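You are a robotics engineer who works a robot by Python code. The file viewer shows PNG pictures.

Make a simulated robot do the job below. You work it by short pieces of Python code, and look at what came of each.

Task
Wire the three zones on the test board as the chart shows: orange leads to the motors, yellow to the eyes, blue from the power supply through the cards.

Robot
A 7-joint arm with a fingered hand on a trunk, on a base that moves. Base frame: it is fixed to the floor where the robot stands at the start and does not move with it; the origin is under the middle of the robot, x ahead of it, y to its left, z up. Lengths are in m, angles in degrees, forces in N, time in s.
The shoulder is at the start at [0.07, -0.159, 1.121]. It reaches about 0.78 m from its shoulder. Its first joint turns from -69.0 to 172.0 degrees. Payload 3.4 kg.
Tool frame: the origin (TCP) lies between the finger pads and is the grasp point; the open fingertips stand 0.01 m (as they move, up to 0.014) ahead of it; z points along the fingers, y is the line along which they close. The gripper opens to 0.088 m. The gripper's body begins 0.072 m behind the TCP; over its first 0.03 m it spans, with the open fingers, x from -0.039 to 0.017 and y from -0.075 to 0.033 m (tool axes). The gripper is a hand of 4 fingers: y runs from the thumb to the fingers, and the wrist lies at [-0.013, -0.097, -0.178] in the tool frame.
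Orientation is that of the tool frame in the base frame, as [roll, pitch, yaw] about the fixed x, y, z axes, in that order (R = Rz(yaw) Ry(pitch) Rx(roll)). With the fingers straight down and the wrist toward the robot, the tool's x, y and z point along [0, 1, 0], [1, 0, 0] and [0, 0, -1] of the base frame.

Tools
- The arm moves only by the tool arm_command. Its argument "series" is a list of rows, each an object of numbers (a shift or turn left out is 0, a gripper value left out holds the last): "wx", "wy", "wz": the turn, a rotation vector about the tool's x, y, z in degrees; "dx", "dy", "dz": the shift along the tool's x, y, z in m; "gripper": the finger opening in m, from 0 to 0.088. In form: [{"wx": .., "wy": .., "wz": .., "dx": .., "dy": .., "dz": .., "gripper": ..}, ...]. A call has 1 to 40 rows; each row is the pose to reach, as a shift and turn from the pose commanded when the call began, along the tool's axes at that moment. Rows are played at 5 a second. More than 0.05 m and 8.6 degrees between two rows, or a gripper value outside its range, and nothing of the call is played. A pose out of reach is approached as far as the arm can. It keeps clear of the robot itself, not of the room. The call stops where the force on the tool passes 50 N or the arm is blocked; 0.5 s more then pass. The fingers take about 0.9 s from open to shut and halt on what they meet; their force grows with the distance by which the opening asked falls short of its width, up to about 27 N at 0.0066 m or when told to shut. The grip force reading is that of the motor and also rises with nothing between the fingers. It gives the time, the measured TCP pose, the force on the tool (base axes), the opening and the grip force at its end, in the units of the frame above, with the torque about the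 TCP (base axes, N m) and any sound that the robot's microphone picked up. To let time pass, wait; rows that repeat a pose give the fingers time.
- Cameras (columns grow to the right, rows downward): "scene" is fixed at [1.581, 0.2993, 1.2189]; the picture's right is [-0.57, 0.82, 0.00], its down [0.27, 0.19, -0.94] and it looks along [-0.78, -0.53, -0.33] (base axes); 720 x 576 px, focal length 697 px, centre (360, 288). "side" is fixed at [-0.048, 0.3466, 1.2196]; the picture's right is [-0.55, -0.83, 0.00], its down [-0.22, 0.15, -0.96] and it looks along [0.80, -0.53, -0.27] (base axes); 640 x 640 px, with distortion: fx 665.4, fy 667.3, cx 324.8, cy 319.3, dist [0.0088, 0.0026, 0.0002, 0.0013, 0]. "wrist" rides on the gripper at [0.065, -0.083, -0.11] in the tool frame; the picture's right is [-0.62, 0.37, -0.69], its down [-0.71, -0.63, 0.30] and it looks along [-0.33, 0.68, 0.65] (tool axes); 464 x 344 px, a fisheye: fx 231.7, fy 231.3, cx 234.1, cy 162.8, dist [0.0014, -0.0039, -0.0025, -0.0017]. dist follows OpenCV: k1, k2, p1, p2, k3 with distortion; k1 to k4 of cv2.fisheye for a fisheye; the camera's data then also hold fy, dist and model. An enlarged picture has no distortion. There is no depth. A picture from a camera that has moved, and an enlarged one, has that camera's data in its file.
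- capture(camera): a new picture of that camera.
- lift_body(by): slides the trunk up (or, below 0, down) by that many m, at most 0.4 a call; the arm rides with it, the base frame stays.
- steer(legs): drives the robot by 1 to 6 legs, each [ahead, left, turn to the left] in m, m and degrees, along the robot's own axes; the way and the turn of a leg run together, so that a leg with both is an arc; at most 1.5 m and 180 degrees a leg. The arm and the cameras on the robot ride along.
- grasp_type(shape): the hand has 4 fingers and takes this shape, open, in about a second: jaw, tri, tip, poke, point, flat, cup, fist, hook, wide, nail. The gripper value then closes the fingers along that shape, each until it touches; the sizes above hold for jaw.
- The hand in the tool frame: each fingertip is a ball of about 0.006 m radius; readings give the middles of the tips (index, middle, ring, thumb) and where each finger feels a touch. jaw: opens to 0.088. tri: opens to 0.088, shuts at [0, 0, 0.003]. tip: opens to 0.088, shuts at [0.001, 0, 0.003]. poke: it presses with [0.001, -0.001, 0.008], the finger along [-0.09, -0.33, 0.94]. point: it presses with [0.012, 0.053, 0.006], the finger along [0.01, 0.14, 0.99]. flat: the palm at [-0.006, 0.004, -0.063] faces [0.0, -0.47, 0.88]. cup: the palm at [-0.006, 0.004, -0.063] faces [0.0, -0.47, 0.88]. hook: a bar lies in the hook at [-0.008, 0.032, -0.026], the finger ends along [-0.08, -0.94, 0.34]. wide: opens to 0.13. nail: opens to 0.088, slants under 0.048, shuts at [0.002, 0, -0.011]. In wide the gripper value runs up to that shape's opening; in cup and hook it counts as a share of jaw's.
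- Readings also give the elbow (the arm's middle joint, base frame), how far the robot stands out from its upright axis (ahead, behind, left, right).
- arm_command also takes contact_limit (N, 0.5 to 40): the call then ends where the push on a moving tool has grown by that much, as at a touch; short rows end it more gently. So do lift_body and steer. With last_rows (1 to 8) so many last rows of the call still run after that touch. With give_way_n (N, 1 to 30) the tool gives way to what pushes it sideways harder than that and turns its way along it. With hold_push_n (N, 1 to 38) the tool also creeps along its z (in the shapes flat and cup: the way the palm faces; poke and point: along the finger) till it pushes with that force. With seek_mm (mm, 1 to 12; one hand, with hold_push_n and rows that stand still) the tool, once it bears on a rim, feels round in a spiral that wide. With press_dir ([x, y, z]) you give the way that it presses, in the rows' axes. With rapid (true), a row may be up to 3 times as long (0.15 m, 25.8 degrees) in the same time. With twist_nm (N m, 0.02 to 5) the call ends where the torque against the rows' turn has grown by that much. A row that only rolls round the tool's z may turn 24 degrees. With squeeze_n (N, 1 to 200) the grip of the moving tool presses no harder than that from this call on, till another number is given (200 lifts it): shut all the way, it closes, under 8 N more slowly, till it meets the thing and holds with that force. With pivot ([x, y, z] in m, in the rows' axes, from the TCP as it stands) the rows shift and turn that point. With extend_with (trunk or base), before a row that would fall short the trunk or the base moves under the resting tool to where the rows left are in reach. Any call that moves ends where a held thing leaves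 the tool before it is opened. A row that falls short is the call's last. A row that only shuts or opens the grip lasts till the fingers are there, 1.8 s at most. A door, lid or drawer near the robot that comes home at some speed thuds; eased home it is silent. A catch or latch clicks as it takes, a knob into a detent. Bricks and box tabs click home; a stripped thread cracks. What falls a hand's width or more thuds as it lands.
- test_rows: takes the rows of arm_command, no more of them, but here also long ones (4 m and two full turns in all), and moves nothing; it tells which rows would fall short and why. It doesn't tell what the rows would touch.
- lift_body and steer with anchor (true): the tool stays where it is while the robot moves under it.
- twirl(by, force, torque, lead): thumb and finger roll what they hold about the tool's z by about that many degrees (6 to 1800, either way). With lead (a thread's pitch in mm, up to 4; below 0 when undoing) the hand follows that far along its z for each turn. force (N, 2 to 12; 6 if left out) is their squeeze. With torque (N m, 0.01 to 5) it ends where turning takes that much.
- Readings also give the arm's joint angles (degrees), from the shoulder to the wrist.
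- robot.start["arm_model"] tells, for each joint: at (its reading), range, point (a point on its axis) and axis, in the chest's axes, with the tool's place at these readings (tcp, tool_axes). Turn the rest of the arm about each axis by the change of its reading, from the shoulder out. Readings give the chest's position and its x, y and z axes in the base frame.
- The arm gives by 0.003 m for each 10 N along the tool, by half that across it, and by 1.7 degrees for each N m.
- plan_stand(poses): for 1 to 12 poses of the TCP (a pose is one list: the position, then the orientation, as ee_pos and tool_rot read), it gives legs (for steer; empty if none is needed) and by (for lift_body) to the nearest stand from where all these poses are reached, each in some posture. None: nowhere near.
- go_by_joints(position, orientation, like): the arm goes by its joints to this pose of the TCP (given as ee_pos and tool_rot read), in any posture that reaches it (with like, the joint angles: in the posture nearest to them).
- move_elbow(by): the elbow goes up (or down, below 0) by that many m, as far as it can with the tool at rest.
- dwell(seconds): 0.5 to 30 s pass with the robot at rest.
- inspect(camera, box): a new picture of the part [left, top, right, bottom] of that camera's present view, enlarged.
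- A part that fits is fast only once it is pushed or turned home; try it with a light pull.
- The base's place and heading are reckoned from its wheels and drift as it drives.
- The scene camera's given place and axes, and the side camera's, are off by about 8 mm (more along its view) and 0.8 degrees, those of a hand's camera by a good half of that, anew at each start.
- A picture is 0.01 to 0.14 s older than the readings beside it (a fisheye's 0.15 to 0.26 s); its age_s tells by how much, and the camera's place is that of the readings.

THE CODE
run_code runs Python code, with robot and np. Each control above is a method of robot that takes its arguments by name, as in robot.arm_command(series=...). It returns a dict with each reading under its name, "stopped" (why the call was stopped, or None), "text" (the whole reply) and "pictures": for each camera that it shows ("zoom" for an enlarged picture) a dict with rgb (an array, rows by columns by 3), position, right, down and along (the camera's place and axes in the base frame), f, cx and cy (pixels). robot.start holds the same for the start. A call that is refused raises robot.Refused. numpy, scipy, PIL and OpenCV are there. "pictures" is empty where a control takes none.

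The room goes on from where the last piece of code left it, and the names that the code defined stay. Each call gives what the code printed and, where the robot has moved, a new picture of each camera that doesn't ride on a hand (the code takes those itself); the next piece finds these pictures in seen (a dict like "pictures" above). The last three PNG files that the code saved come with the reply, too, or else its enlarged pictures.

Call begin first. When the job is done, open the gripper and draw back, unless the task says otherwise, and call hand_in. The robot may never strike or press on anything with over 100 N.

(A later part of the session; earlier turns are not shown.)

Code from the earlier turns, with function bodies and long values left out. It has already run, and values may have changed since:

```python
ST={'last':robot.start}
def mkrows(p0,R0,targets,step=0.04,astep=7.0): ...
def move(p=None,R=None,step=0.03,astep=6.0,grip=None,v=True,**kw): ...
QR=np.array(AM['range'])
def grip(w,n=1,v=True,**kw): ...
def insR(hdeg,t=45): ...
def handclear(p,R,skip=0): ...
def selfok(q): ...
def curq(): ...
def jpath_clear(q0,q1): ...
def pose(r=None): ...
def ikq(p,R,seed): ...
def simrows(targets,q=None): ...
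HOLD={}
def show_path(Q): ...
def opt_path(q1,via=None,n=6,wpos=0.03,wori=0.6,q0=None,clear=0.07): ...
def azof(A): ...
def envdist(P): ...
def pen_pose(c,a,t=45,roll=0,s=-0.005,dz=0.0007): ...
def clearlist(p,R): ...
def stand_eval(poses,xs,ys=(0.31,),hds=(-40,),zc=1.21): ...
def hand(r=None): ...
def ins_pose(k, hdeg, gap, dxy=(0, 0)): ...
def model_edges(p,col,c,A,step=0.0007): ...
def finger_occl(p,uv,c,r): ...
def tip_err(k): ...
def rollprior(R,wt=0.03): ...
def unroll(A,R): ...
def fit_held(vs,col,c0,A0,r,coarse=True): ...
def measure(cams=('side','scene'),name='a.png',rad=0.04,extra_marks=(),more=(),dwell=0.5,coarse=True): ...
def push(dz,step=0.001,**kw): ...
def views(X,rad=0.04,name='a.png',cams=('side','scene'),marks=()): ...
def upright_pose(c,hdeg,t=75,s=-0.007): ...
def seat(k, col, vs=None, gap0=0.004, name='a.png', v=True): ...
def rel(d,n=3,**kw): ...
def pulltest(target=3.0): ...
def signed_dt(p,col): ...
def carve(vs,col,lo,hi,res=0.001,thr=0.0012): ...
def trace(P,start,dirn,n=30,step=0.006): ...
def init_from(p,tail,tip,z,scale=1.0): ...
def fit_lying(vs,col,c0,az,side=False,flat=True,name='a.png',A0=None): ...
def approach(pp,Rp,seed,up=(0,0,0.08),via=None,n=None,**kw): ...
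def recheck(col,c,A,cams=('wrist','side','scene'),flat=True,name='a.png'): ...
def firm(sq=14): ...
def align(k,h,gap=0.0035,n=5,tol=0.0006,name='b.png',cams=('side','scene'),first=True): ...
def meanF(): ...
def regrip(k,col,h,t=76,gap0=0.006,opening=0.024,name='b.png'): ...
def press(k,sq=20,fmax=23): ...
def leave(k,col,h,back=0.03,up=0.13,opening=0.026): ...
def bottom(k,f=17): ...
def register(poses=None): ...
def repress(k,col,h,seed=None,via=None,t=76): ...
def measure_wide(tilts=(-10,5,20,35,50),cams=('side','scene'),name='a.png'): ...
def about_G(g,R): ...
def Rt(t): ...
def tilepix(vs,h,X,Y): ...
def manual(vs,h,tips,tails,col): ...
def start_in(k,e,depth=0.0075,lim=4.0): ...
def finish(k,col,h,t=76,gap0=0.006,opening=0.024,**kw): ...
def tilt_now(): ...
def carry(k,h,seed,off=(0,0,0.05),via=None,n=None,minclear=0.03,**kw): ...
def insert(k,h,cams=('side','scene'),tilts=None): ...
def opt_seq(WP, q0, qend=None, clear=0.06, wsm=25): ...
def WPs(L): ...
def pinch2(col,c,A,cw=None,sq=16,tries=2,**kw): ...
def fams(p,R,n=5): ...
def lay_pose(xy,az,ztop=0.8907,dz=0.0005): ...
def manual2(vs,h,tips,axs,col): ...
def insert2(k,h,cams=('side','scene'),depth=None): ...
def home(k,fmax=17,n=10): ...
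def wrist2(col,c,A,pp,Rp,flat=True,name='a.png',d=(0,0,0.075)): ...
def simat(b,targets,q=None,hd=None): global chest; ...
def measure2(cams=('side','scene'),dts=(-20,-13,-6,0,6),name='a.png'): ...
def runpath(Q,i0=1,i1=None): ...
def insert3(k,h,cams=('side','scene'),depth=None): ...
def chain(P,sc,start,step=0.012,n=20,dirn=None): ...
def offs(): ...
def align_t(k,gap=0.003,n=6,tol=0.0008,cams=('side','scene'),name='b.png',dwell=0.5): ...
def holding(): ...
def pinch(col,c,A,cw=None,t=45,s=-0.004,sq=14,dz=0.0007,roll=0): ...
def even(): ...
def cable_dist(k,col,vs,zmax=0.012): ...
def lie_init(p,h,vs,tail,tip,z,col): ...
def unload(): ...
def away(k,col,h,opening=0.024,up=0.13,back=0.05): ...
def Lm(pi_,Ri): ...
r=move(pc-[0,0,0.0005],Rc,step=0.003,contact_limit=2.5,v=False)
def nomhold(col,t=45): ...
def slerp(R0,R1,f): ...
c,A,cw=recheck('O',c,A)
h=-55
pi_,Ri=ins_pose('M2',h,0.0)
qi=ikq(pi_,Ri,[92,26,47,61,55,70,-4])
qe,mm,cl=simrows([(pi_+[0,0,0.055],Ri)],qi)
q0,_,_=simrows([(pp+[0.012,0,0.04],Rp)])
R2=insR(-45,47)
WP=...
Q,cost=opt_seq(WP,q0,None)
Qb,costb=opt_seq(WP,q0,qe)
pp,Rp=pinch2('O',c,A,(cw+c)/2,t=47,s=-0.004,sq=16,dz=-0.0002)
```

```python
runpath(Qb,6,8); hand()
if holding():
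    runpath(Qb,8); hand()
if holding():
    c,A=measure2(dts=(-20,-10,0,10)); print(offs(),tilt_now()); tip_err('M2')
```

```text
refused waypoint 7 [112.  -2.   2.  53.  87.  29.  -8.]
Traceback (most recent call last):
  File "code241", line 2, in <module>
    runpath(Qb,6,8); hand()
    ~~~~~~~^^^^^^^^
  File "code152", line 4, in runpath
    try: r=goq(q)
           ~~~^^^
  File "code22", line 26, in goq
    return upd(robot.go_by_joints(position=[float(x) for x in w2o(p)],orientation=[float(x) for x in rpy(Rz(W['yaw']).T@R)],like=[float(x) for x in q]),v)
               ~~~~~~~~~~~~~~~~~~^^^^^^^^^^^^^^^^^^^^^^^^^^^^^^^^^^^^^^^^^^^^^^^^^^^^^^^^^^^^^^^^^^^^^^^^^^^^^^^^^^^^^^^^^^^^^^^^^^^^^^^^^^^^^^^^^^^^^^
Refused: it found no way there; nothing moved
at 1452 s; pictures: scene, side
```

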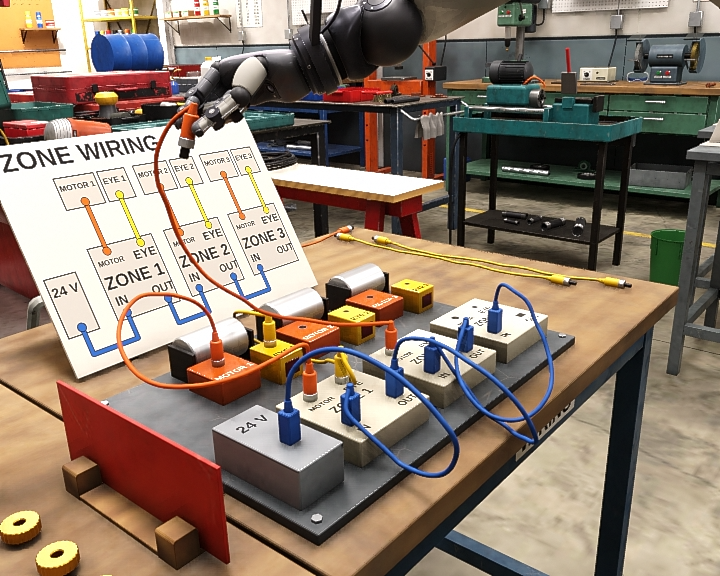

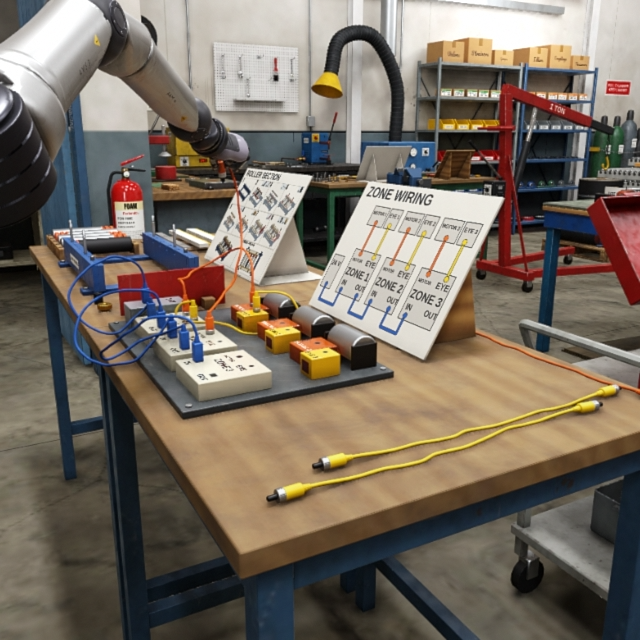

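```python
hand(); print(curq())
R1=insR(-25,50); R2=insR(-40,48)
L=[((1.14,-0.17,1.07),R1),((1.08,-0.19,1.01),R2)]
print(simrows(L)); print(simrows(L+[(pi_+[0,0,0.055],Ri)]))
q_,mm,cl=simrows(L)
if mm>10:
    for p_,R_ in L: move(p_,R_,step=0.025,astep=6,v=False); hand()
print(curq())
```

```text
w 0.0052 gf 7.1 idx [1.8 8.4 4.6] thb [ -1.7 -12.3   2.5] ['touch: [[0.0024, 0.0056, 0.0033], -, -, [-0.0012, -0.0079, 0.003]]']
[124.8  -4.   -9.   60.4  64.1   2.8  12.7]
(array([ 93.2353, -23.    , -69.8835,  61.8457,  39.4558, -29.8266, 105.8006]), -1, np.float64(0.09542565366657597))
(array([ 93.3999, -23.    , -64.5745,  72.9279,  28.2062, -26.0379, 121.0696]), -1, np.float64(0.06128354307912965))
[124.8  -4.   -9.   60.4  64.1   2.8  12.7]
at 1452 s; pictures: none, as the robot has not moved
```

```python
qs=[]
q=np.array([120,14,20,60,45,15,10.])
qa=ikq(np.array([1.14,-0.17,1.08]),insR(-20,50),[115,18,28,58,45,30,5]); 
qb=ikq(np.array([1.08,-0.19,1.01]),insR(-40,48),[104,27,42,62,52,55,-4])
qc=ikq(pi_+[0,0,0.055],Ri,[104,27,42,69,62,72,-6])
Qc=[curq(),qa,qb,qc]; show_path(Qc); print([round(float(jpath_clear(a,b)),3) for a,b in zip(Qc,Qc[1:])],[round(float(selfok(q)),3) for q in Qc])
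if min(jpath_clear(a,b) for a,b in zip(Qc,Qc[1:]))>0.03:
    runpath(Qc,1,3); hand()
```

```text
[125.  -4.  -9.  60.  64.   3.  13.] [ 1.148 -0.189  1.158] a [ 0.25 -0.06 -0.97] y [-0.11 -0.99  0.07] elbow [0.81 0.13 1.33]
[109.  13.  44.  50.  79.  50. -46.] [ 1.14 -0.17  1.08] a [-0.02  0.05 -1.  ] y [-0.34 -0.94  0.  ] elbow [0.79 0.07 1.27]
[102.  16.  46.  55.  66.  64. -22.] [ 1.08 -0.19  1.01] a [ 0.03  0.03 -1.  ] y [-0.64 -0.77  0.  ] elbow [0.78 0.06 1.24]
[107.  25.  36.  69.  66.  69.  -4.] [ 0.975 -0.216  0.977] a [ 0.04  0.01 -1.  ] y [-0.82 -0.57  0.  ] elbow [0.74 0.03 1.25]
[0.145, 0.064, 0.045] [0.137, 0.173, 0.182, 0.189]
refused waypoint 1 [109.  13.  44.  50.  79.  50. -46.]
refused waypoint 2 [102.  16.  46.  55.  66.  64. -22.]
Traceback (most recent call last):
  File "code243", line 9, in <module>
    runpath(Qc,1,3); hand()
    ~~~~~~~^^^^^^^^
  File "code152", line 4, in runpath
    try: r=goq(q)
           ~~~^^^
  File "code22", line 26, in goq
    return upd(robot.go_by_joints(position=[float(x) for x in w2o(p)],orientation=[float(x) for x in rpy(Rz(W['yaw']).T@R)],like=[float(x) for x in q]),v)
               ~~~~~~~~~~~~~~~~~~^^^^^^^^^^^^^^^^^^^^^^^^^^^^^^^^^^^^^^^^^^^^^^^^^^^^^^^^^^^^^^^^^^^^^^^^^^^^^^^^^^^^^^^^^^^^^^^^^^^^^^^^^^^^^^^^^^^^^^
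Refused: it found no way there; nothing moved
at 1452 s; pictures: scene, side
```

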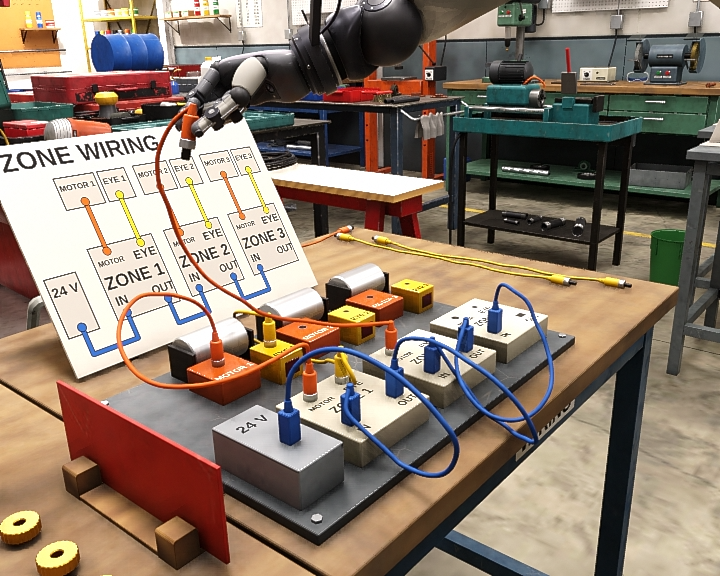

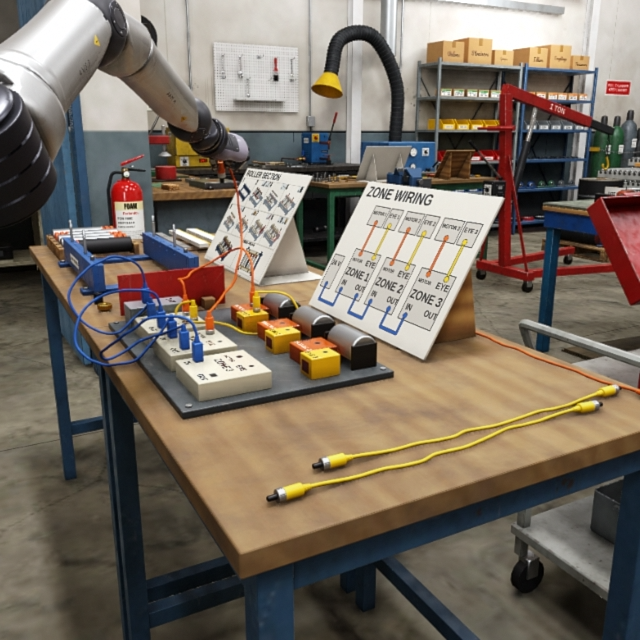

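```python
p0,R0=pose()
rows=mkrows(p0,R0,L+[(pi_+[0,0,0.055],Ri)],0.03,6)
print(len(rows)); r=robot.test_rows(series=rows); print(r['text'])
```

```text
Traceback (most recent call last):
  File "code244", line 3, in <module>
    rows=mkrows(p0,R0,L+[(pi_+[0,0,0.055],Ri)],0.03,6)
  File "code5", line 21, in mkrows
    n=max(1,int(np.ceil(max(np.linalg.norm(p-pp)/step,np.degrees(np.linalg.norm(rv))/astep))))
                                           ~^~~
TypeError: unsupported operand type(s) for -: 'tuple' and 'tuple'
at 1452 s; pictures: none, as the robot has not moved
```

```python
L=[(np.array(p_),R_) for p_,R_ in L]
rows=mkrows(p0,R0,L+[(pi_+[0,0,0.055],Ri)],0.03,6)
print(len(rows)); r=robot.test_rows(series=rows); print(r['text'])
```

```text
12
every row is in reach
fingertips at the last pose, as now bent (base frame): [[0.971, -0.22, 0.973], [0.956, -0.179, 1.007], [0.948, -0.167, 1.0], [0.987, -0.206, 0.973]]
at 1452 s; pictures: scene, side
```

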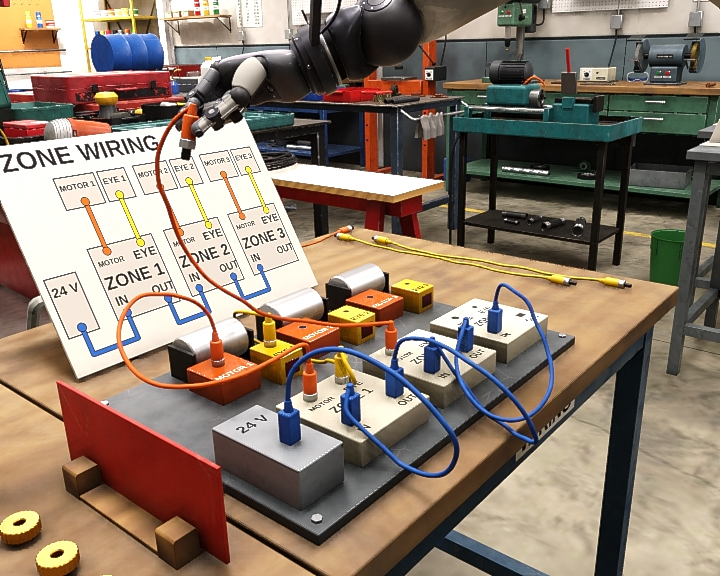

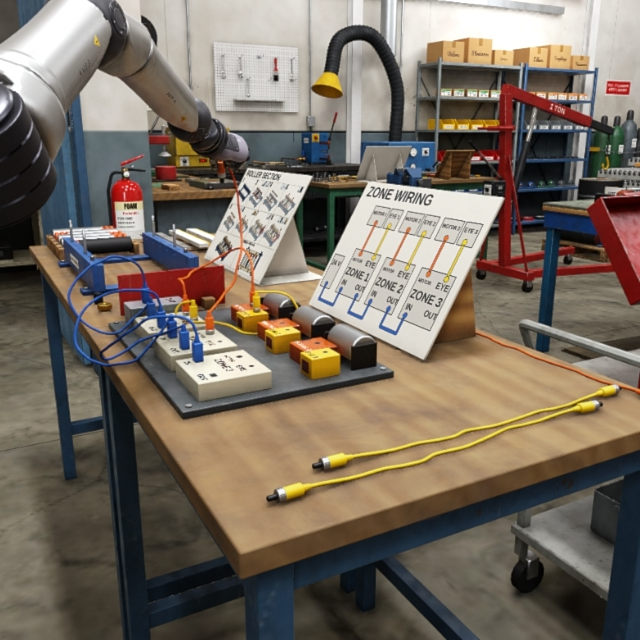

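```python
opts={}
for nm,L_ in {'a':[((1.12,-0.17,1.15),insR(-25,35))],'b':[((1.12,-0.17,1.14),insR(-10,30))],'c':[((1.10,-0.17,1.12),insR(-30,25))],'d':[((1.12,-0.17,1.10),insR(0,40))]}.items():
    L_=[(np.array(p_),R_) for p_,R_ in L_]
    q1,mm,cl=simrows(L_); q2,mm2,cl=simrows(L_+L[1:]+[(pi_+[0,0,0.055],Ri)]); print(nm,q1.round(0),int(mm),q2.round(0),int(mm2)); opts[nm]=(mm2,L_)
for nm,L_ in {'e':[((1.12,-0.17,1.15),insR(-25,55))],'f':[((1.10,-0.17,1.16),insR(-30,50))],'g':[((1.09,-0.17,1.12),insR(-30,55))]}.items():
    L_=[(np.array(p_),R_) for p_,R_ in L_]
    q1,mm,cl=simrows(L_); q2,mm2,cl=simrows(L_+L[1:]+[(pi_+[0,0,0.055],Ri)]); print(nm,q1.round(0),int(mm),q2.round(0),int(mm2)); opts[nm]=(mm2,L_)
```

```text
a [117. -23. -51.  75.  64. -13.  66.] -1 [ 96. -23. -60.  72.  19. -25. 127.] -1
b [130.  10.  10.  75.  48.  19.  15.] 27 [114.   1.  -2.  69. 102.  45.  -1.] 20
c [128.  -4.   3.  78.  65.  35.  27.] 18 [114.   3.   2.  69.  97.  48.  -1.] 18
d [126.   6.   2.  69.  52.   4.   7.] 23 [ 91. -23. -68.  74.  34. -27. 117.] -1
e [109. -23. -66.  46.  45. -46.  80.] -1 [ 95. -23. -61.  72.  21. -26. 126.] -1
f [115. -23. -61.  63.  43. -38.  82.] -1 [ 98. -23. -55.  71.  10. -25. 133.] -1
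g [112. -23. -59.  62.  40. -38.  82.] -1 [ 97. -23. -58.  71.  15. -25. 129.] -1
at 1452 s; pictures: none, as the robot has not moved
```

```python
p_,R_=opts['b'][1][0]; move(p_,R_,step=0.02,astep=6,v=False); hand(); print(curq())
if curq()[5]>8:
    move(L[1][0],L[1][1],step=0.025,astep=6,v=False); hand(); print(curq())
```

```text
w 0.0043 gf 7.3 idx [0.7 9.7 4.5] thb [ -0.9 -11.7   3. ] ['touch: [[-0.0003, 0.0055, 0.0041], -, -, [-0.0009, -0.0079, 0.0032]]']
[129.9   8.1   9.   75.1  47.6  19.1  17.7]
   w 0.0032 gf 7.5 idx [0.7 9.7 4.5] thb [ -0.9 -11.7   3. ] ['touch: [[-0.0006, 0.0062, 0.0043], -, -, [-0.0006, -0.0084, 0.003]]']
[111.7  -1.5   6.8  56.2 102.1  44.8 -19.1]
at 1455 s; pictures: scene, side
```

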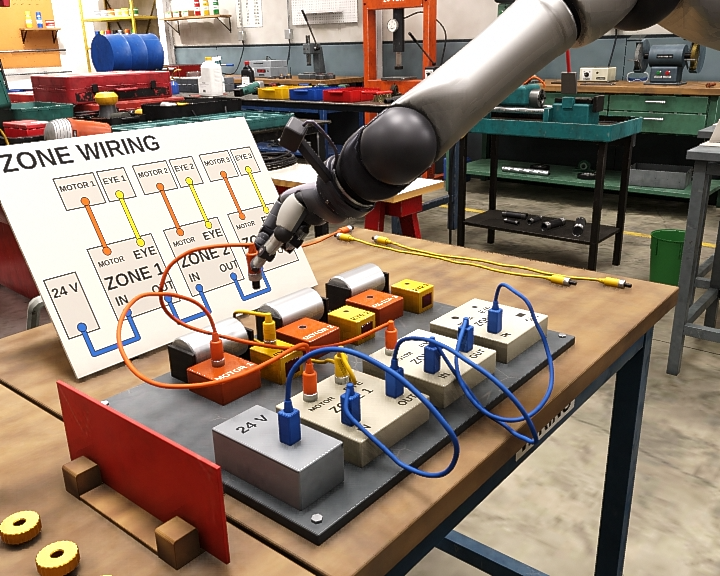

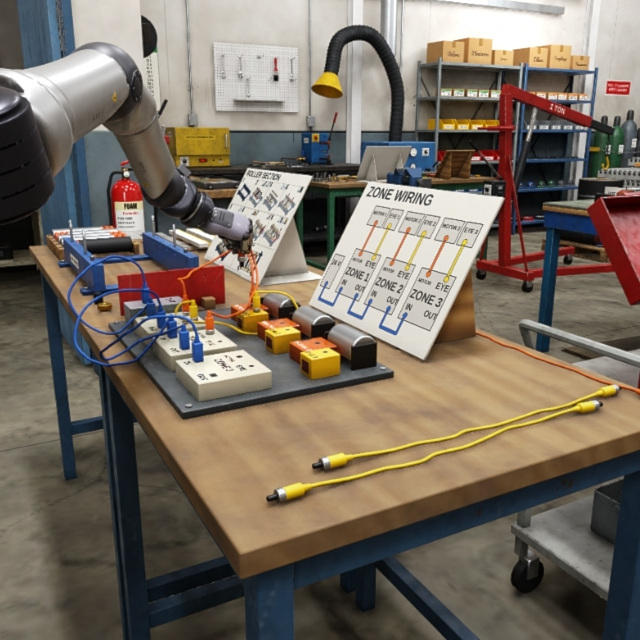

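```python
move(pi_+[0.004,0,0.022],Ri,step=0.02,astep=5,v=False); hand(); print(curq())
if holding():
    c,A=measure2(dts=(-20,-10,0,10)); print(offs(),tilt_now()); tip_err('M2')
```

```text
w 0.0032 gf 7.1 idx [0.7 9.7 4.5] thb [ -0.9 -11.7   3. ] ['touch: [[0.0004, 0.0062, 0.0041], -, -, [-0.0009, -0.0082, 0.0031]]']
[107.8   0.1  -1.4  64.4 100.8  45.6   0.6]
[52, 226, 73, 223, 76, 200, 102, 199]
refine c [ 0.9835 -0.2175  0.9351] a [ 0.0255  0.0517 -0.9983] az 63.8 baz -148.1 ['85/97', '146/151']
in hand c [-3.3  0.   7.9] tilt 45.5 skew -2.9 b [-0.067  0.998  0.004]
   w 0.0032 gf 7.3 idx [0.7 9.7 4.5] thb [ -0.9 -11.7   3. ] ['touch: [[-0.0013, 0.0064, 0.0039], -, -, [-0.0004, -0.0081, 0.003]]']
1.4 45.489884899133486
tip-socket mm [ 7.6  1.2 19.1] lean deg [1.5 3. ]
at 1458 s; pictures: scene, side, a.png
```

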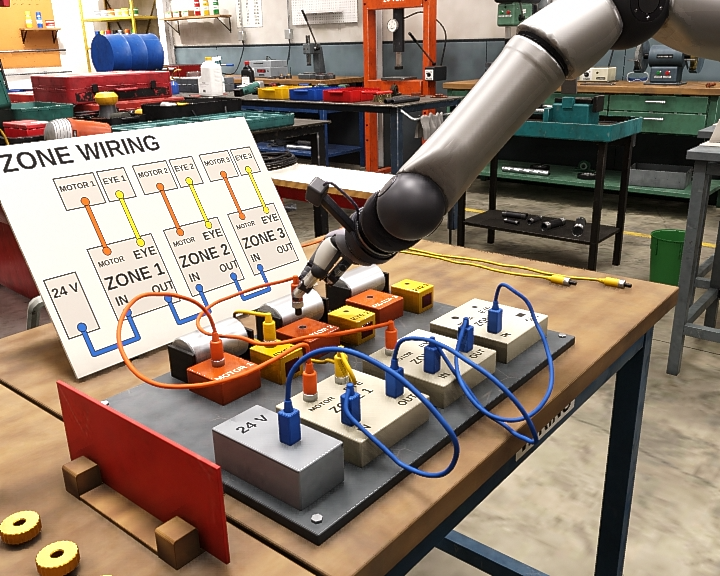

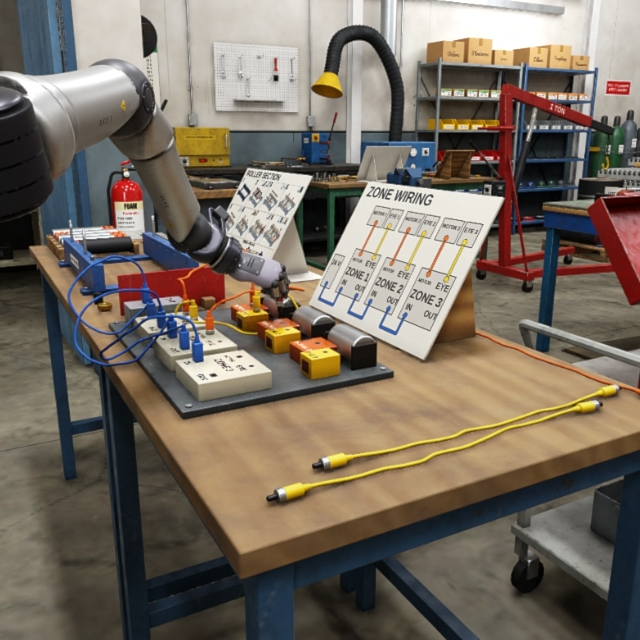

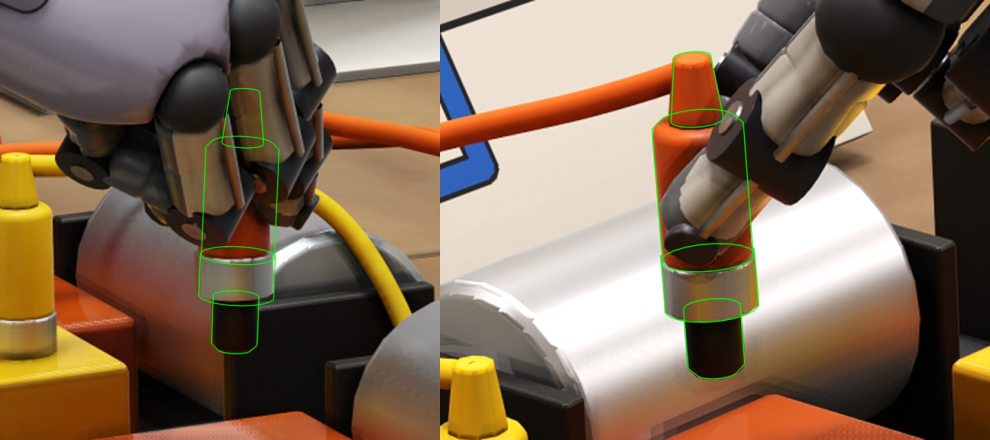

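```python
gap=insert3('M2',-55); print(gap)
```

```text
hand clearance at depth (np.float64(0.01601445867781831), 2)
3 ['107/111', '136/145'] tip-socket mm [-0.2 -0.1 12.7] lean deg [-2.2 -2.1] 
.8 ['91/101', '141/146'] tip-socket mm [ 0.6 -0.   5.2] lean deg [-0.4 -0.6] 
in hand c [-2.6 -1.3  8.4] tilt 45.9 skew 0.9 b [-0.022  0.999 -0.043]
   w 0.0032 gf 7.0 idx [0.7 9.7 4.5] thb [ -0.9 -11.7   3. ] ['touch: [[-0.0001, 0.0058, 0.0041], -, -, [-0.001, -0.0084, 0.0038]]']
dz -7.8 F [-0.8, 0.2, 2.9] stop None
   w 0.0034 gf 12.0 idx [0.5 8.1 4.6] thb [ -0.9 -11.7   3. ] ['touch: [[-0.0004, 0.0065, 0.0036], -, -, [-0.0008, -0.0077, 0.0034]]']
z 0.9199 F [-0.4, 0.43, 3.45] gf 16.2 tips [[0.5, 8.1, 4.6], [-1.1, -11.3, 2.9]] 
z 0.9177 F [-0.27, 0.03, 4.07] gf 16.3 tips [[0.5, 8.1, 4.6], [-1.1, -11.3, 2.9]] 
estimated depth mm 6.1
seat M2 gap mm [-0.1  0.3  6. ] lean [-0.8 -1.7] score 195
0.00596175332536919
at 1466 s; pictures: scene, side, b.png, a.png
```

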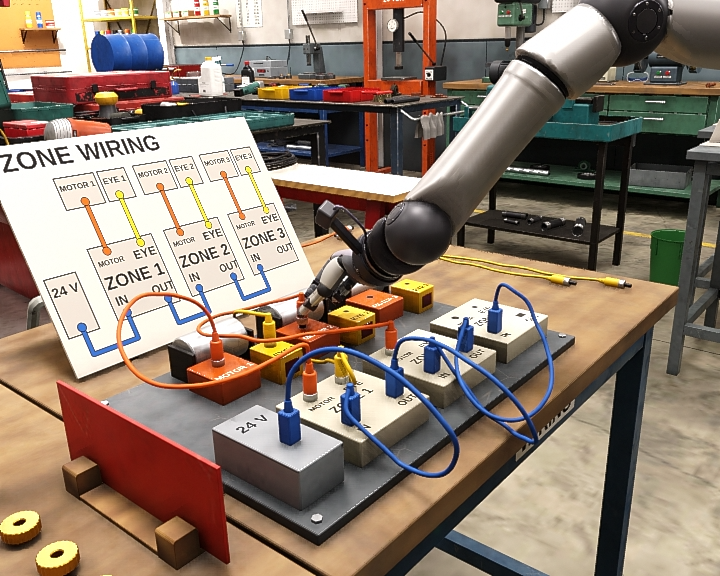

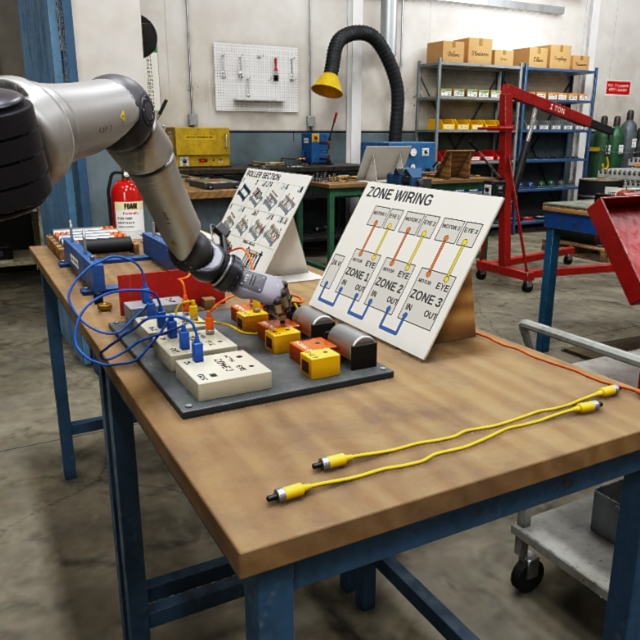

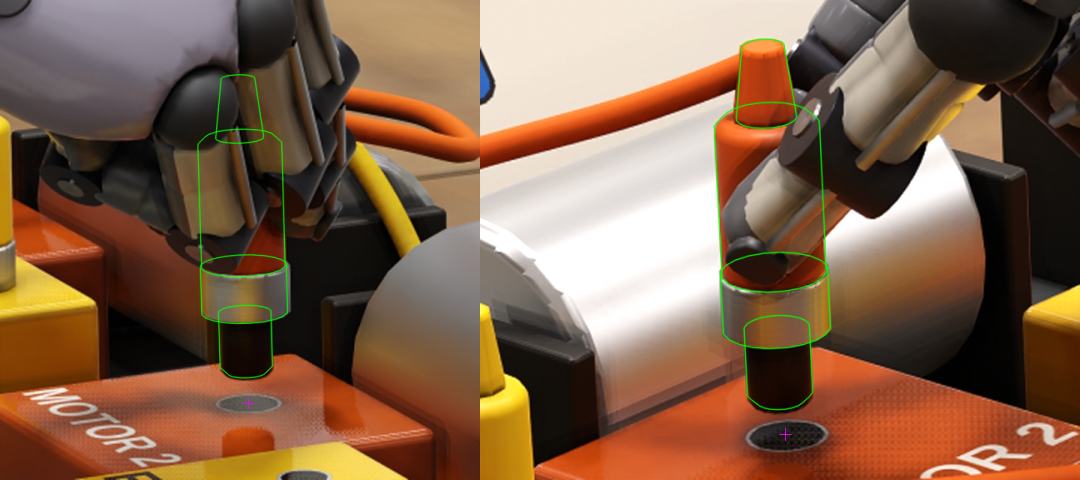

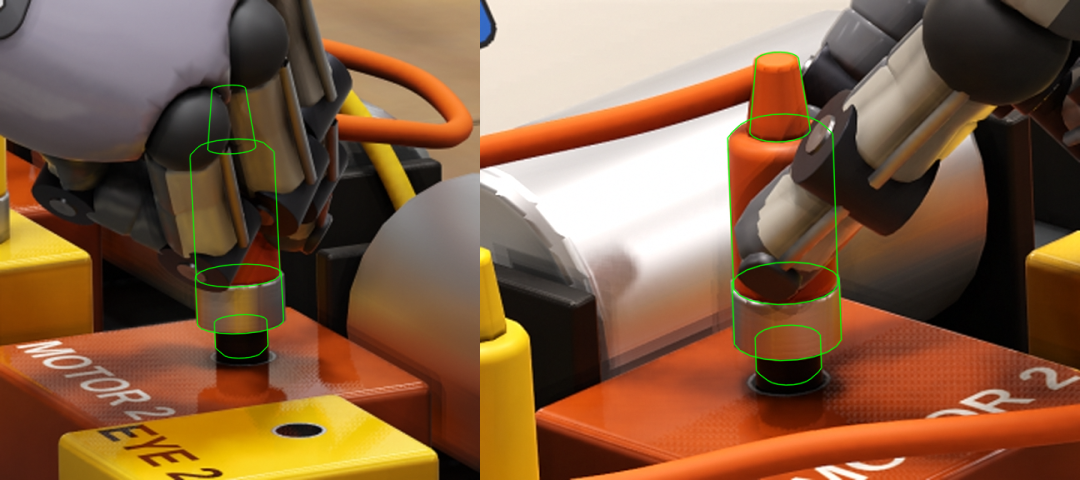

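```python
grip(0.0,n=2,squeeze_n=20,v=False)
sn=home('M2'); print(sn)
c,A,gap=seat('M2','O',gap0=0.001)
if sn and gap<0.0006: print(away('M2','O',-55,opening=0.022))
```

```text
z 0.9176 F [-0.55, -0.45, 5.35] gf 19.9 tips [[0.5, 8.1, 4.6], [-1.1, -11.3, 2.9]] 
z 0.9155 F [-0.94, -0.15, 8.13] gf 19.5 tips [[0.5, 8.1, 4.6], [-1.1, -11.3, 2.9]] 
z 0.9150 F [-0.58, 0.15, 10.12] gf 19.8 tips [[0.5, 8.1, 4.6], [0.0, -10.6, 2.8]] 
z 0.9153 F [-0.78, -0.08, 11.11] gf 20.1 tips [[0.5, 8.1, 4.6], [0.0, -10.6, 2.8]] 
z 0.9108 F [0.45, 0.41, 8.85] gf 20.3 tips [[0.5, 8.1, 4.6], [-1.1, -11.1, 3.1]] ['heard: snap']
z 0.9110 F [0.08, -0.99, 12.04] gf 20.3 tips [[0.5, 8.1, 4.6], [-1.1, -11.1, 3.1]] 
True
seat M2 gap mm [-0.2  0.3 -0.5] lean [ 0.4 -0.9] score 163
z 0.9105 F [-1.14, -0.73, 6.91] gf 19.8 tips [[0.5, 8.1, 4.6], [-1.1, -11.1, 3.1]] 
z 0.9108 F [-0.7, -0.99, 4.81] gf 20.0 tips [[0.5, 8.1, 4.6], [-1.1, -11.1, 3.1]] 
seat M2 gap mm [-0.1  0.1 -0.5] lean [-0.3 -0.2] score 303
-0.0004986885272472152
at 1481 s; pictures: scene, side, a.png, b.png
```

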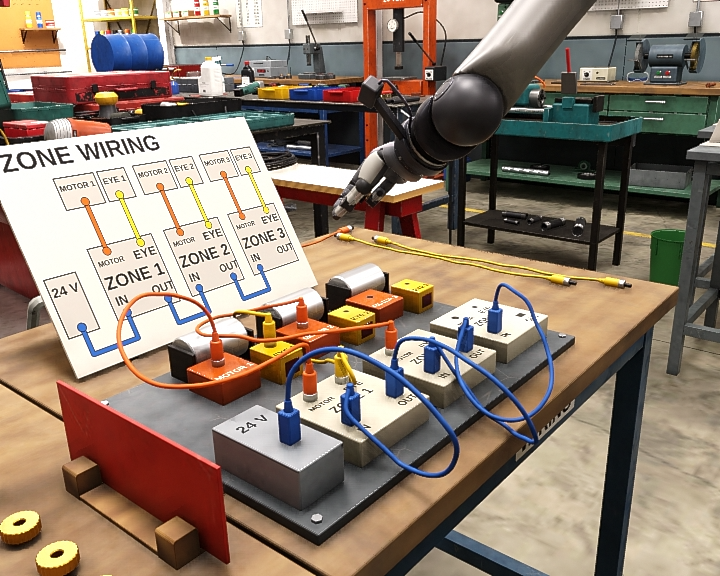

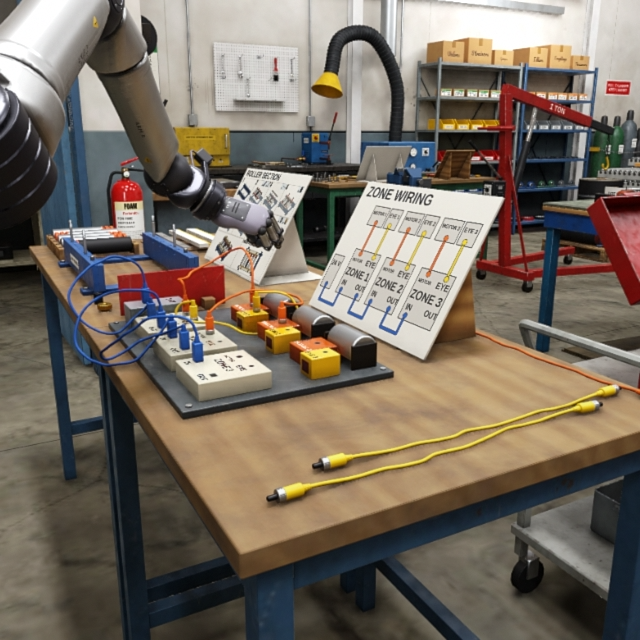

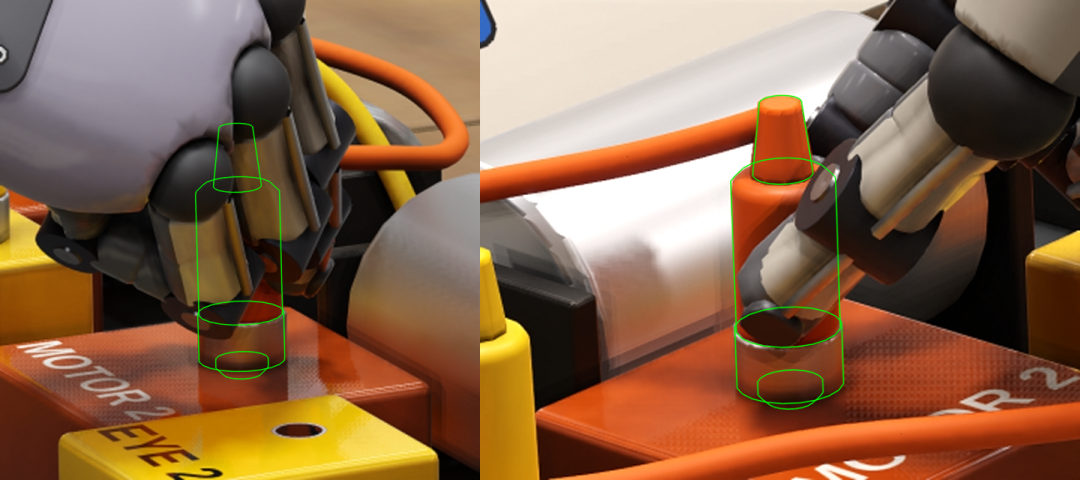

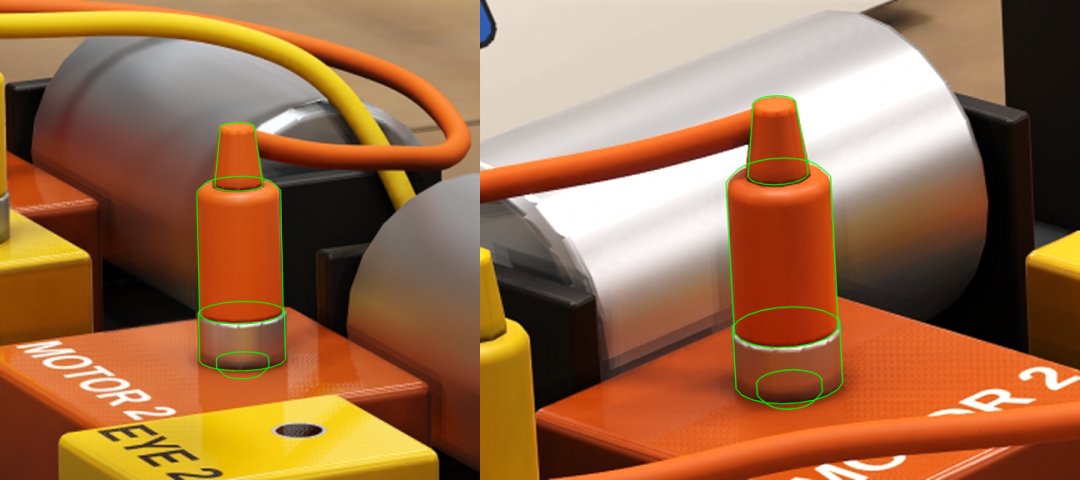

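```python
print(ST['last']['text'])
vs=views([0.50,-0.46,0.858],0.075,name='a.png')
vs2=views([0.53,-0.01,0.858],0.075,name='b.png')
```

```text
time_s: 1480.6
ee_pos: [0.9461, -0.1692, 1.0415]
tool_rot: [-179.7, -44.4, -55.1]
contact_force: [-0.2, 0.0, 0.0]
mean force: [-0.03, 0.13, -0.14]
torque: [0.0, 0.03, 0.02]
gripper_width: 0.0219
gripper_force: 0.1
shape: tip
fingertips: [[0.0004, 0.017, 0.003], [-0.0061, -0.0028, -0.0398], [-0.0209, -0.0061, -0.0461], [-0.0006, -0.0162, 0.0028]]
joint angles: [131.4, -1.9, -1.8, 90.7, 98.2, 44.8, 6.1]
elbow: [0.7905, 0.1422, 1.3627]
trunk travel left (down, up): [-0.824, 0.016]
robot x, y, heading: [0.6629, 0.4448, -40.1]
stands out: [0.634, 0.259, 0.252, 0.322]
chest position: [0.6613, 0.446, 1.199]
chest axes: [[0.7622, -0.6474, -0.0009], [0.6474, 0.7622, 0.0009], [0.0001, -0.0012, 1.0]]
at 1481 s; pictures: a.png, b.png
```

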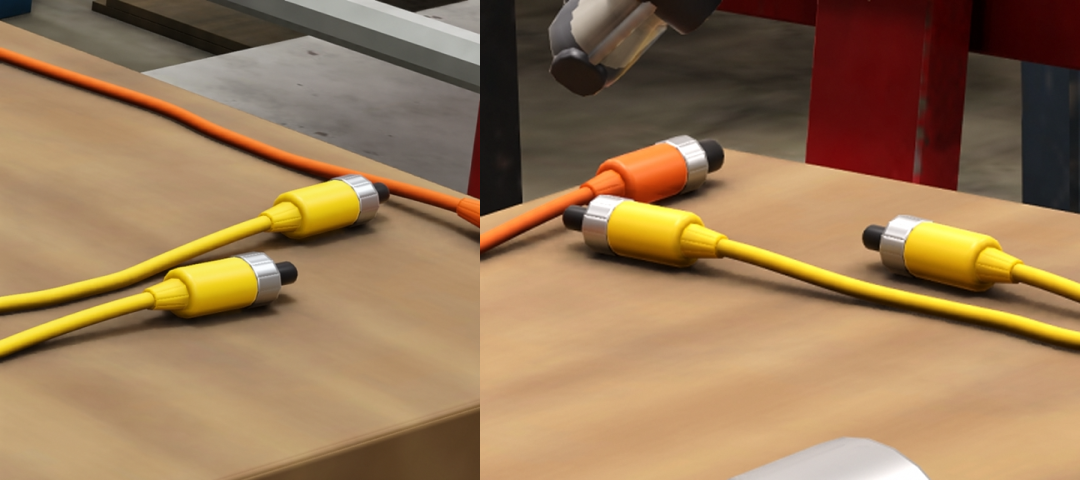

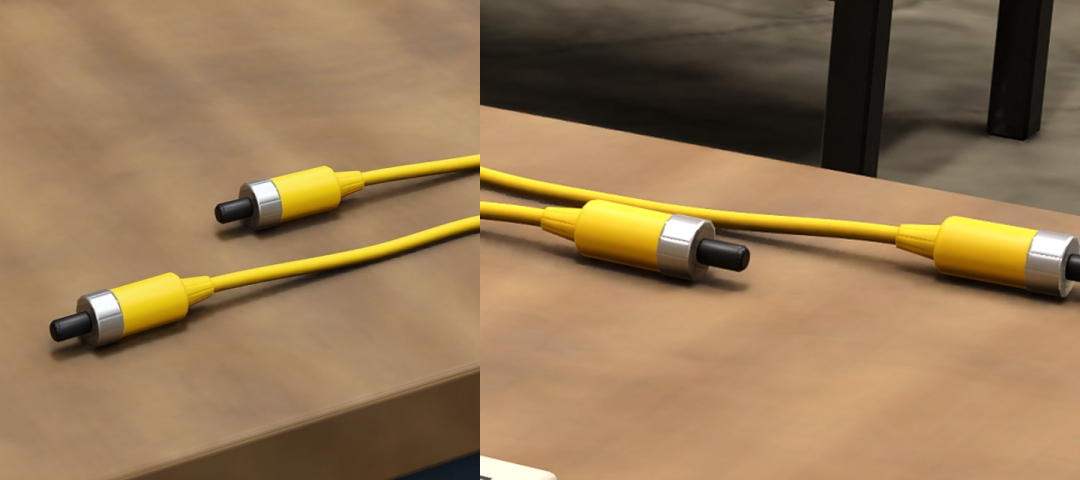

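```python
cY2,AY2=manual(vs,480,[(386,190),(565,215)],[(265,220),(724,246)],'Y')
cY3,AY3=manual(vs,480,[(295,271),(865,236)],[(148,299),(1018,270)],'Y')
cY2,AY2=fit_lying(views(cY2,0.04,name=None),'Y',cY2,azof(AY2),name='a.png')
cY3,AY3=fit_lying(views(cY3,0.04,name=None),'Y',cY3,azof(AY3),name='b.png')
pp,Rp=pen_pose(cY2,AY2[:,0],45,s=-0.004,dz=-0.0002); print(clearlist(pp,Rp))
nomhold('Y'); P2=[ins_pose('2E',h,0.0) for h in (15,30,45)]; HOLD.clear()
stand_eval([(pp,Rp)]+P2,xs=(0.56,0.62,0.68),ys=(0.31,0.34,0.37))
```

```text
manual c [ 0.5082 -0.4961  0.8577] a [-0.0744 -0.9972 -0.0068] az -94.3 len 0.0525 miss [0.0003 0.0005]
manual c [ 0.4878 -0.42    0.8575] a [-0.179  -0.9838 -0.0101] az -100.3 len 0.0524 miss [0.0004 0.    ]
refine c [ 0.5088 -0.4961  0.8573] a [-0.0842 -0.9964  0.    ] az -94.8 baz -4.8 ['142/167', '108/140']
refine c [ 0.4884 -0.4199  0.8574] a [-0.1824 -0.9832  0.    ] az -100.5 baz -10.5 ['160/174', '107/136']
[ 0.  0. 10. 23. 46. 10. 19. 29. 32. 46. 30. 43. 65. 50. 60. 93. 20. 53.]
(0.56, 0.31, -40) [34, 29, 33, 40]
(0.62, 0.31, -40) [14, 18, 23, 30]
(0.68, 0.31, -40) ['--', 10, 15, 23]
(0.56, 0.34, -40) ['--', 33, 37, 45]
(0.62, 0.34, -40) ['--', 22, 28, 36]
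(0.68, 0.34, -40) ['--', 14, 20, 29]
(0.56, 0.37, -40) ['--', 37, 42, 51]
(0.62, 0.37, -40) ['--', 27, 33, 42]
(0.68, 0.37, -40) ['--', 19, 26, 35]
at 1481 s; pictures: a.png, b.png
```

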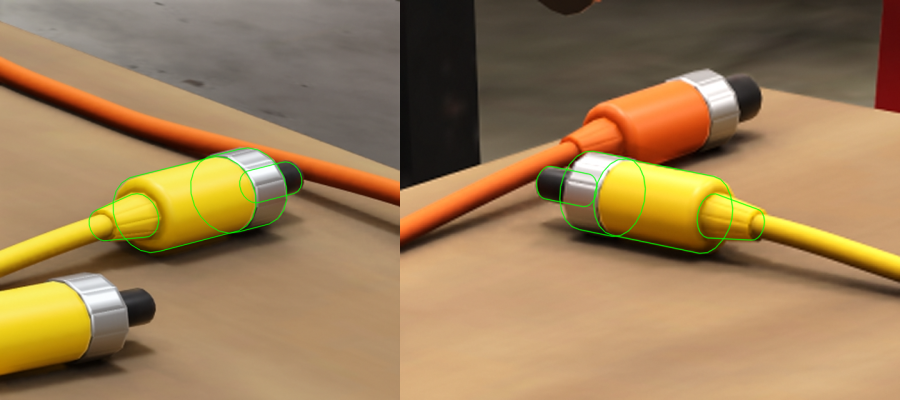

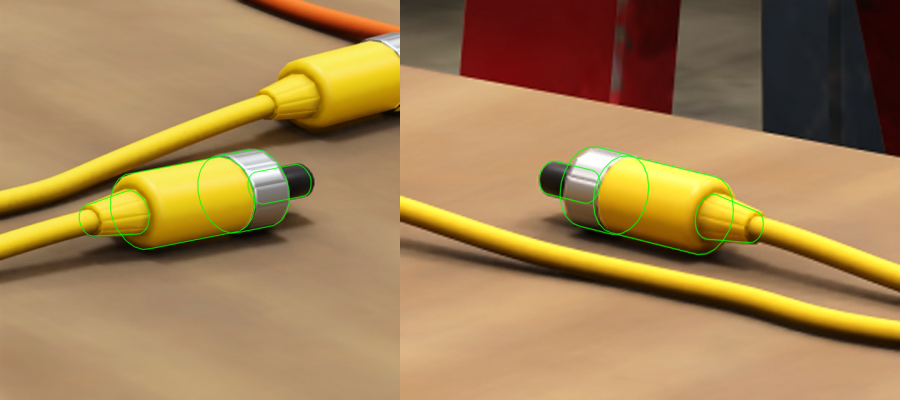

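```python
c,A=manual(vs2,480,[(217,213),(748,257)],[(362,178),(545,216)],'Y')
c,A=fit_lying(views(c,0.04,name=None),'Y',c,azof(A),name=None)
pp,Rp=pen_pose(c,A[:,0],46,s=-0.004,dz=-0.0002); print(clearlist(pp,Rp)); F=fams(pp,Rp)
q=ikq(pp,Rp,[107,38,-16,77,-23,-79,101]); qu,mm,cl=simrows([(pp+[0,0,0.07],Rp)],q); print(q.round(0),qu.round(0),mm)
Q,cl,so=opt_path(qu,[(0.82,-0.14,1.08),(0.68,-0.09,1.06)],6); show_path(Q)
```

```text
manual c [ 0.5444 -0.0382  0.8585] a [0.0994 0.995  0.0049] az 84.3 len 0.0518 miss [0.0002 0.0003]
refine c [ 0.545  -0.0383  0.8578] a [0.0958 0.9954 0.    ] az 84.5 baz 174.5 ['155/198', '187/212']
[ 1.  1. 10. 23. 45. 10. 19. 29. 32. 46. 30. 44. 65. 50. 59. 92. 18. 51.]
    35 [106, 42, -17, 72, -26, -79, 98]
    21 [108, 64, 11, 72, 122, 93, -66]
    11 [95, 75, 39, 72, 107, 103, -61]
[102.  33. -27.  72. -11. -76.  89.] [116.  30. -35.  81. -13. -79.  87.] 36.41890599549036
path cost 10.2 clear 0.071 self 0.047
[131.  -2.  -2.  91.  98.  45.   6.] [ 0.946 -0.174  1.041] a [ 0.4  -0.58 -0.71] y [-0.82 -0.57 -0.  ] elbow [0.79 0.14 1.36]
[145.  -3. -16. 112.  77.  18.  22.] [ 0.874 -0.161  1.06 ] a [ 0.55 -0.41 -0.72] y [-0.71 -0.69 -0.15] elbow [0.76 0.17 1.41]
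[153.  -3. -32. 119.  54.  -9.  38.] [ 0.799 -0.139  1.07 ] a [ 0.61 -0.19 -0.77] y [-0.66 -0.65 -0.37] elbow [0.73 0.18 1.44]
[150.  -3. -44. 115.  31. -34.  53.] [ 0.723 -0.11   1.06 ] a [ 0.5   0.05 -0.86] y [-0.75 -0.47 -0.47] elbow [0.73 0.17 1.43]
[141.   2. -48. 106.  13. -53.  67.] [ 0.656 -0.084  1.033] a [ 0.3   0.31 -0.9 ] y [-0.9  -0.23 -0.38] elbow [0.74 0.13 1.4 ]
[128.  15. -44.  94.  -1. -67.  78.] [ 0.6   -0.064  0.982] a [ 0.15  0.55 -0.82] y [-0.98 -0.03 -0.2 ] elbow [0.72 0.07 1.35]
[116.  30. -35.  81. -13. -79.  87.] [ 0.544 -0.044  0.929] a [ 0.07  0.72 -0.69] y [-1.   0.1  0. ] elbow [0.68 0.02 1.28]
at 1481 s; pictures: 2123_zoom.png, 2124_zoom.png
```

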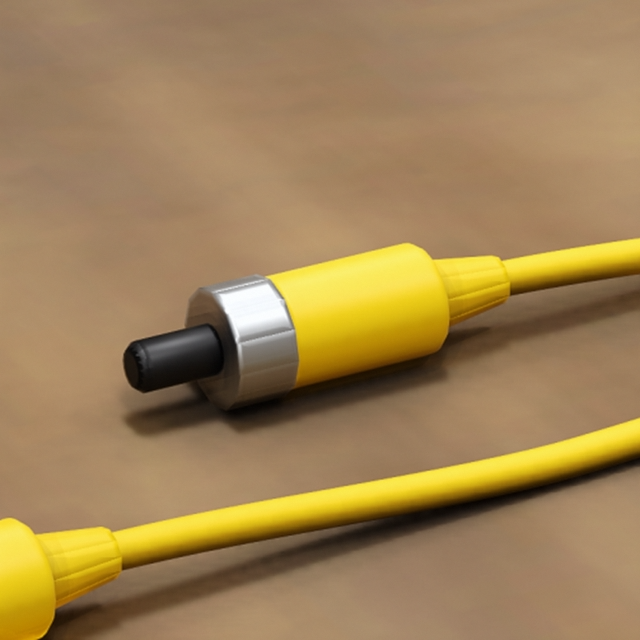

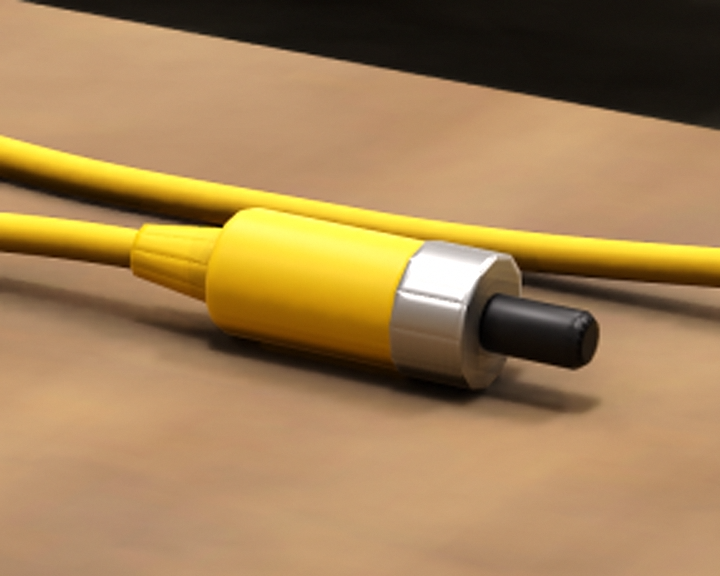

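```python
runpath(Q)
move(pp+[0,0,0.025],Rp,step=0.015,v=False)
c,A,cw=recheck('Y',c,A)
pp,Rp=pen_pose(cw,A[:,0],46,s=-0.004,dz=-0.0002)
nomhold('Y',46)
for h in (-15,-30,-45):
    pi_,Ri=ins_pose('E2',h,-0.0105); print(h,handclear(pi_,Ri,2)); fams(pi_,Ri,3)
print(simrows([(pp+[0.004,0.03,0.015],Rp),(pp+[0.015,0.16,0.03],Rp)]))
HOLD.clear()
```

```text
t=1488.7 pos [0.5445, -0.0414, 0.9304] rot [179.9, 46.1, -95.4] F [0.3, -0.4, 0.6] T [-0.04, -0.03, 0.04] w 0.0219 gf 0.1 stop None
  q [114.6, 28.1, -36.8, 82.0, -11.0, -78.0, 85.8]
refine c [ 0.5447 -0.0384  0.8579] a [0.095  0.9955 0.    ] az 84.5 baz 174.5 ['88/138', '144/189', '169/213']
moved mm [-0.2 -0.   0. ] wrist offset [-0.9  1.4 -0. ]
-15 (np.float64(0.01878975670585336), 2)
    48 [118, 29, 1, 95, 9, 35, 37]
    48 [99, 61, 46, 95, 17, 43, -15]
    32 [116, 9, -16, 95, -1, 34, 71]
-30 (np.float64(0.022584311759829785), 5)
    49 [108, 46, 30, 95, 29, 55, 4]
    49 [91, 57, 57, 95, 23, 61, -12]
    42 [117, 20, 1, 95, 34, 41, 34]
-45 (np.float64(0.022584311759829785), 5)
    47 [113, 25, 15, 90, 53, 55, 19]
    46 [102, 42, 40, 90, 40, 69, 4]
(array([117.2767,  19.4675, -30.9916, 118.8789,  -9.2819, -49.3034,  97.7098]), np.float64(25.1210688268081), np.float64(0.02503970997567318))
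at 1490 s; pictures: scene, side, a.png
```

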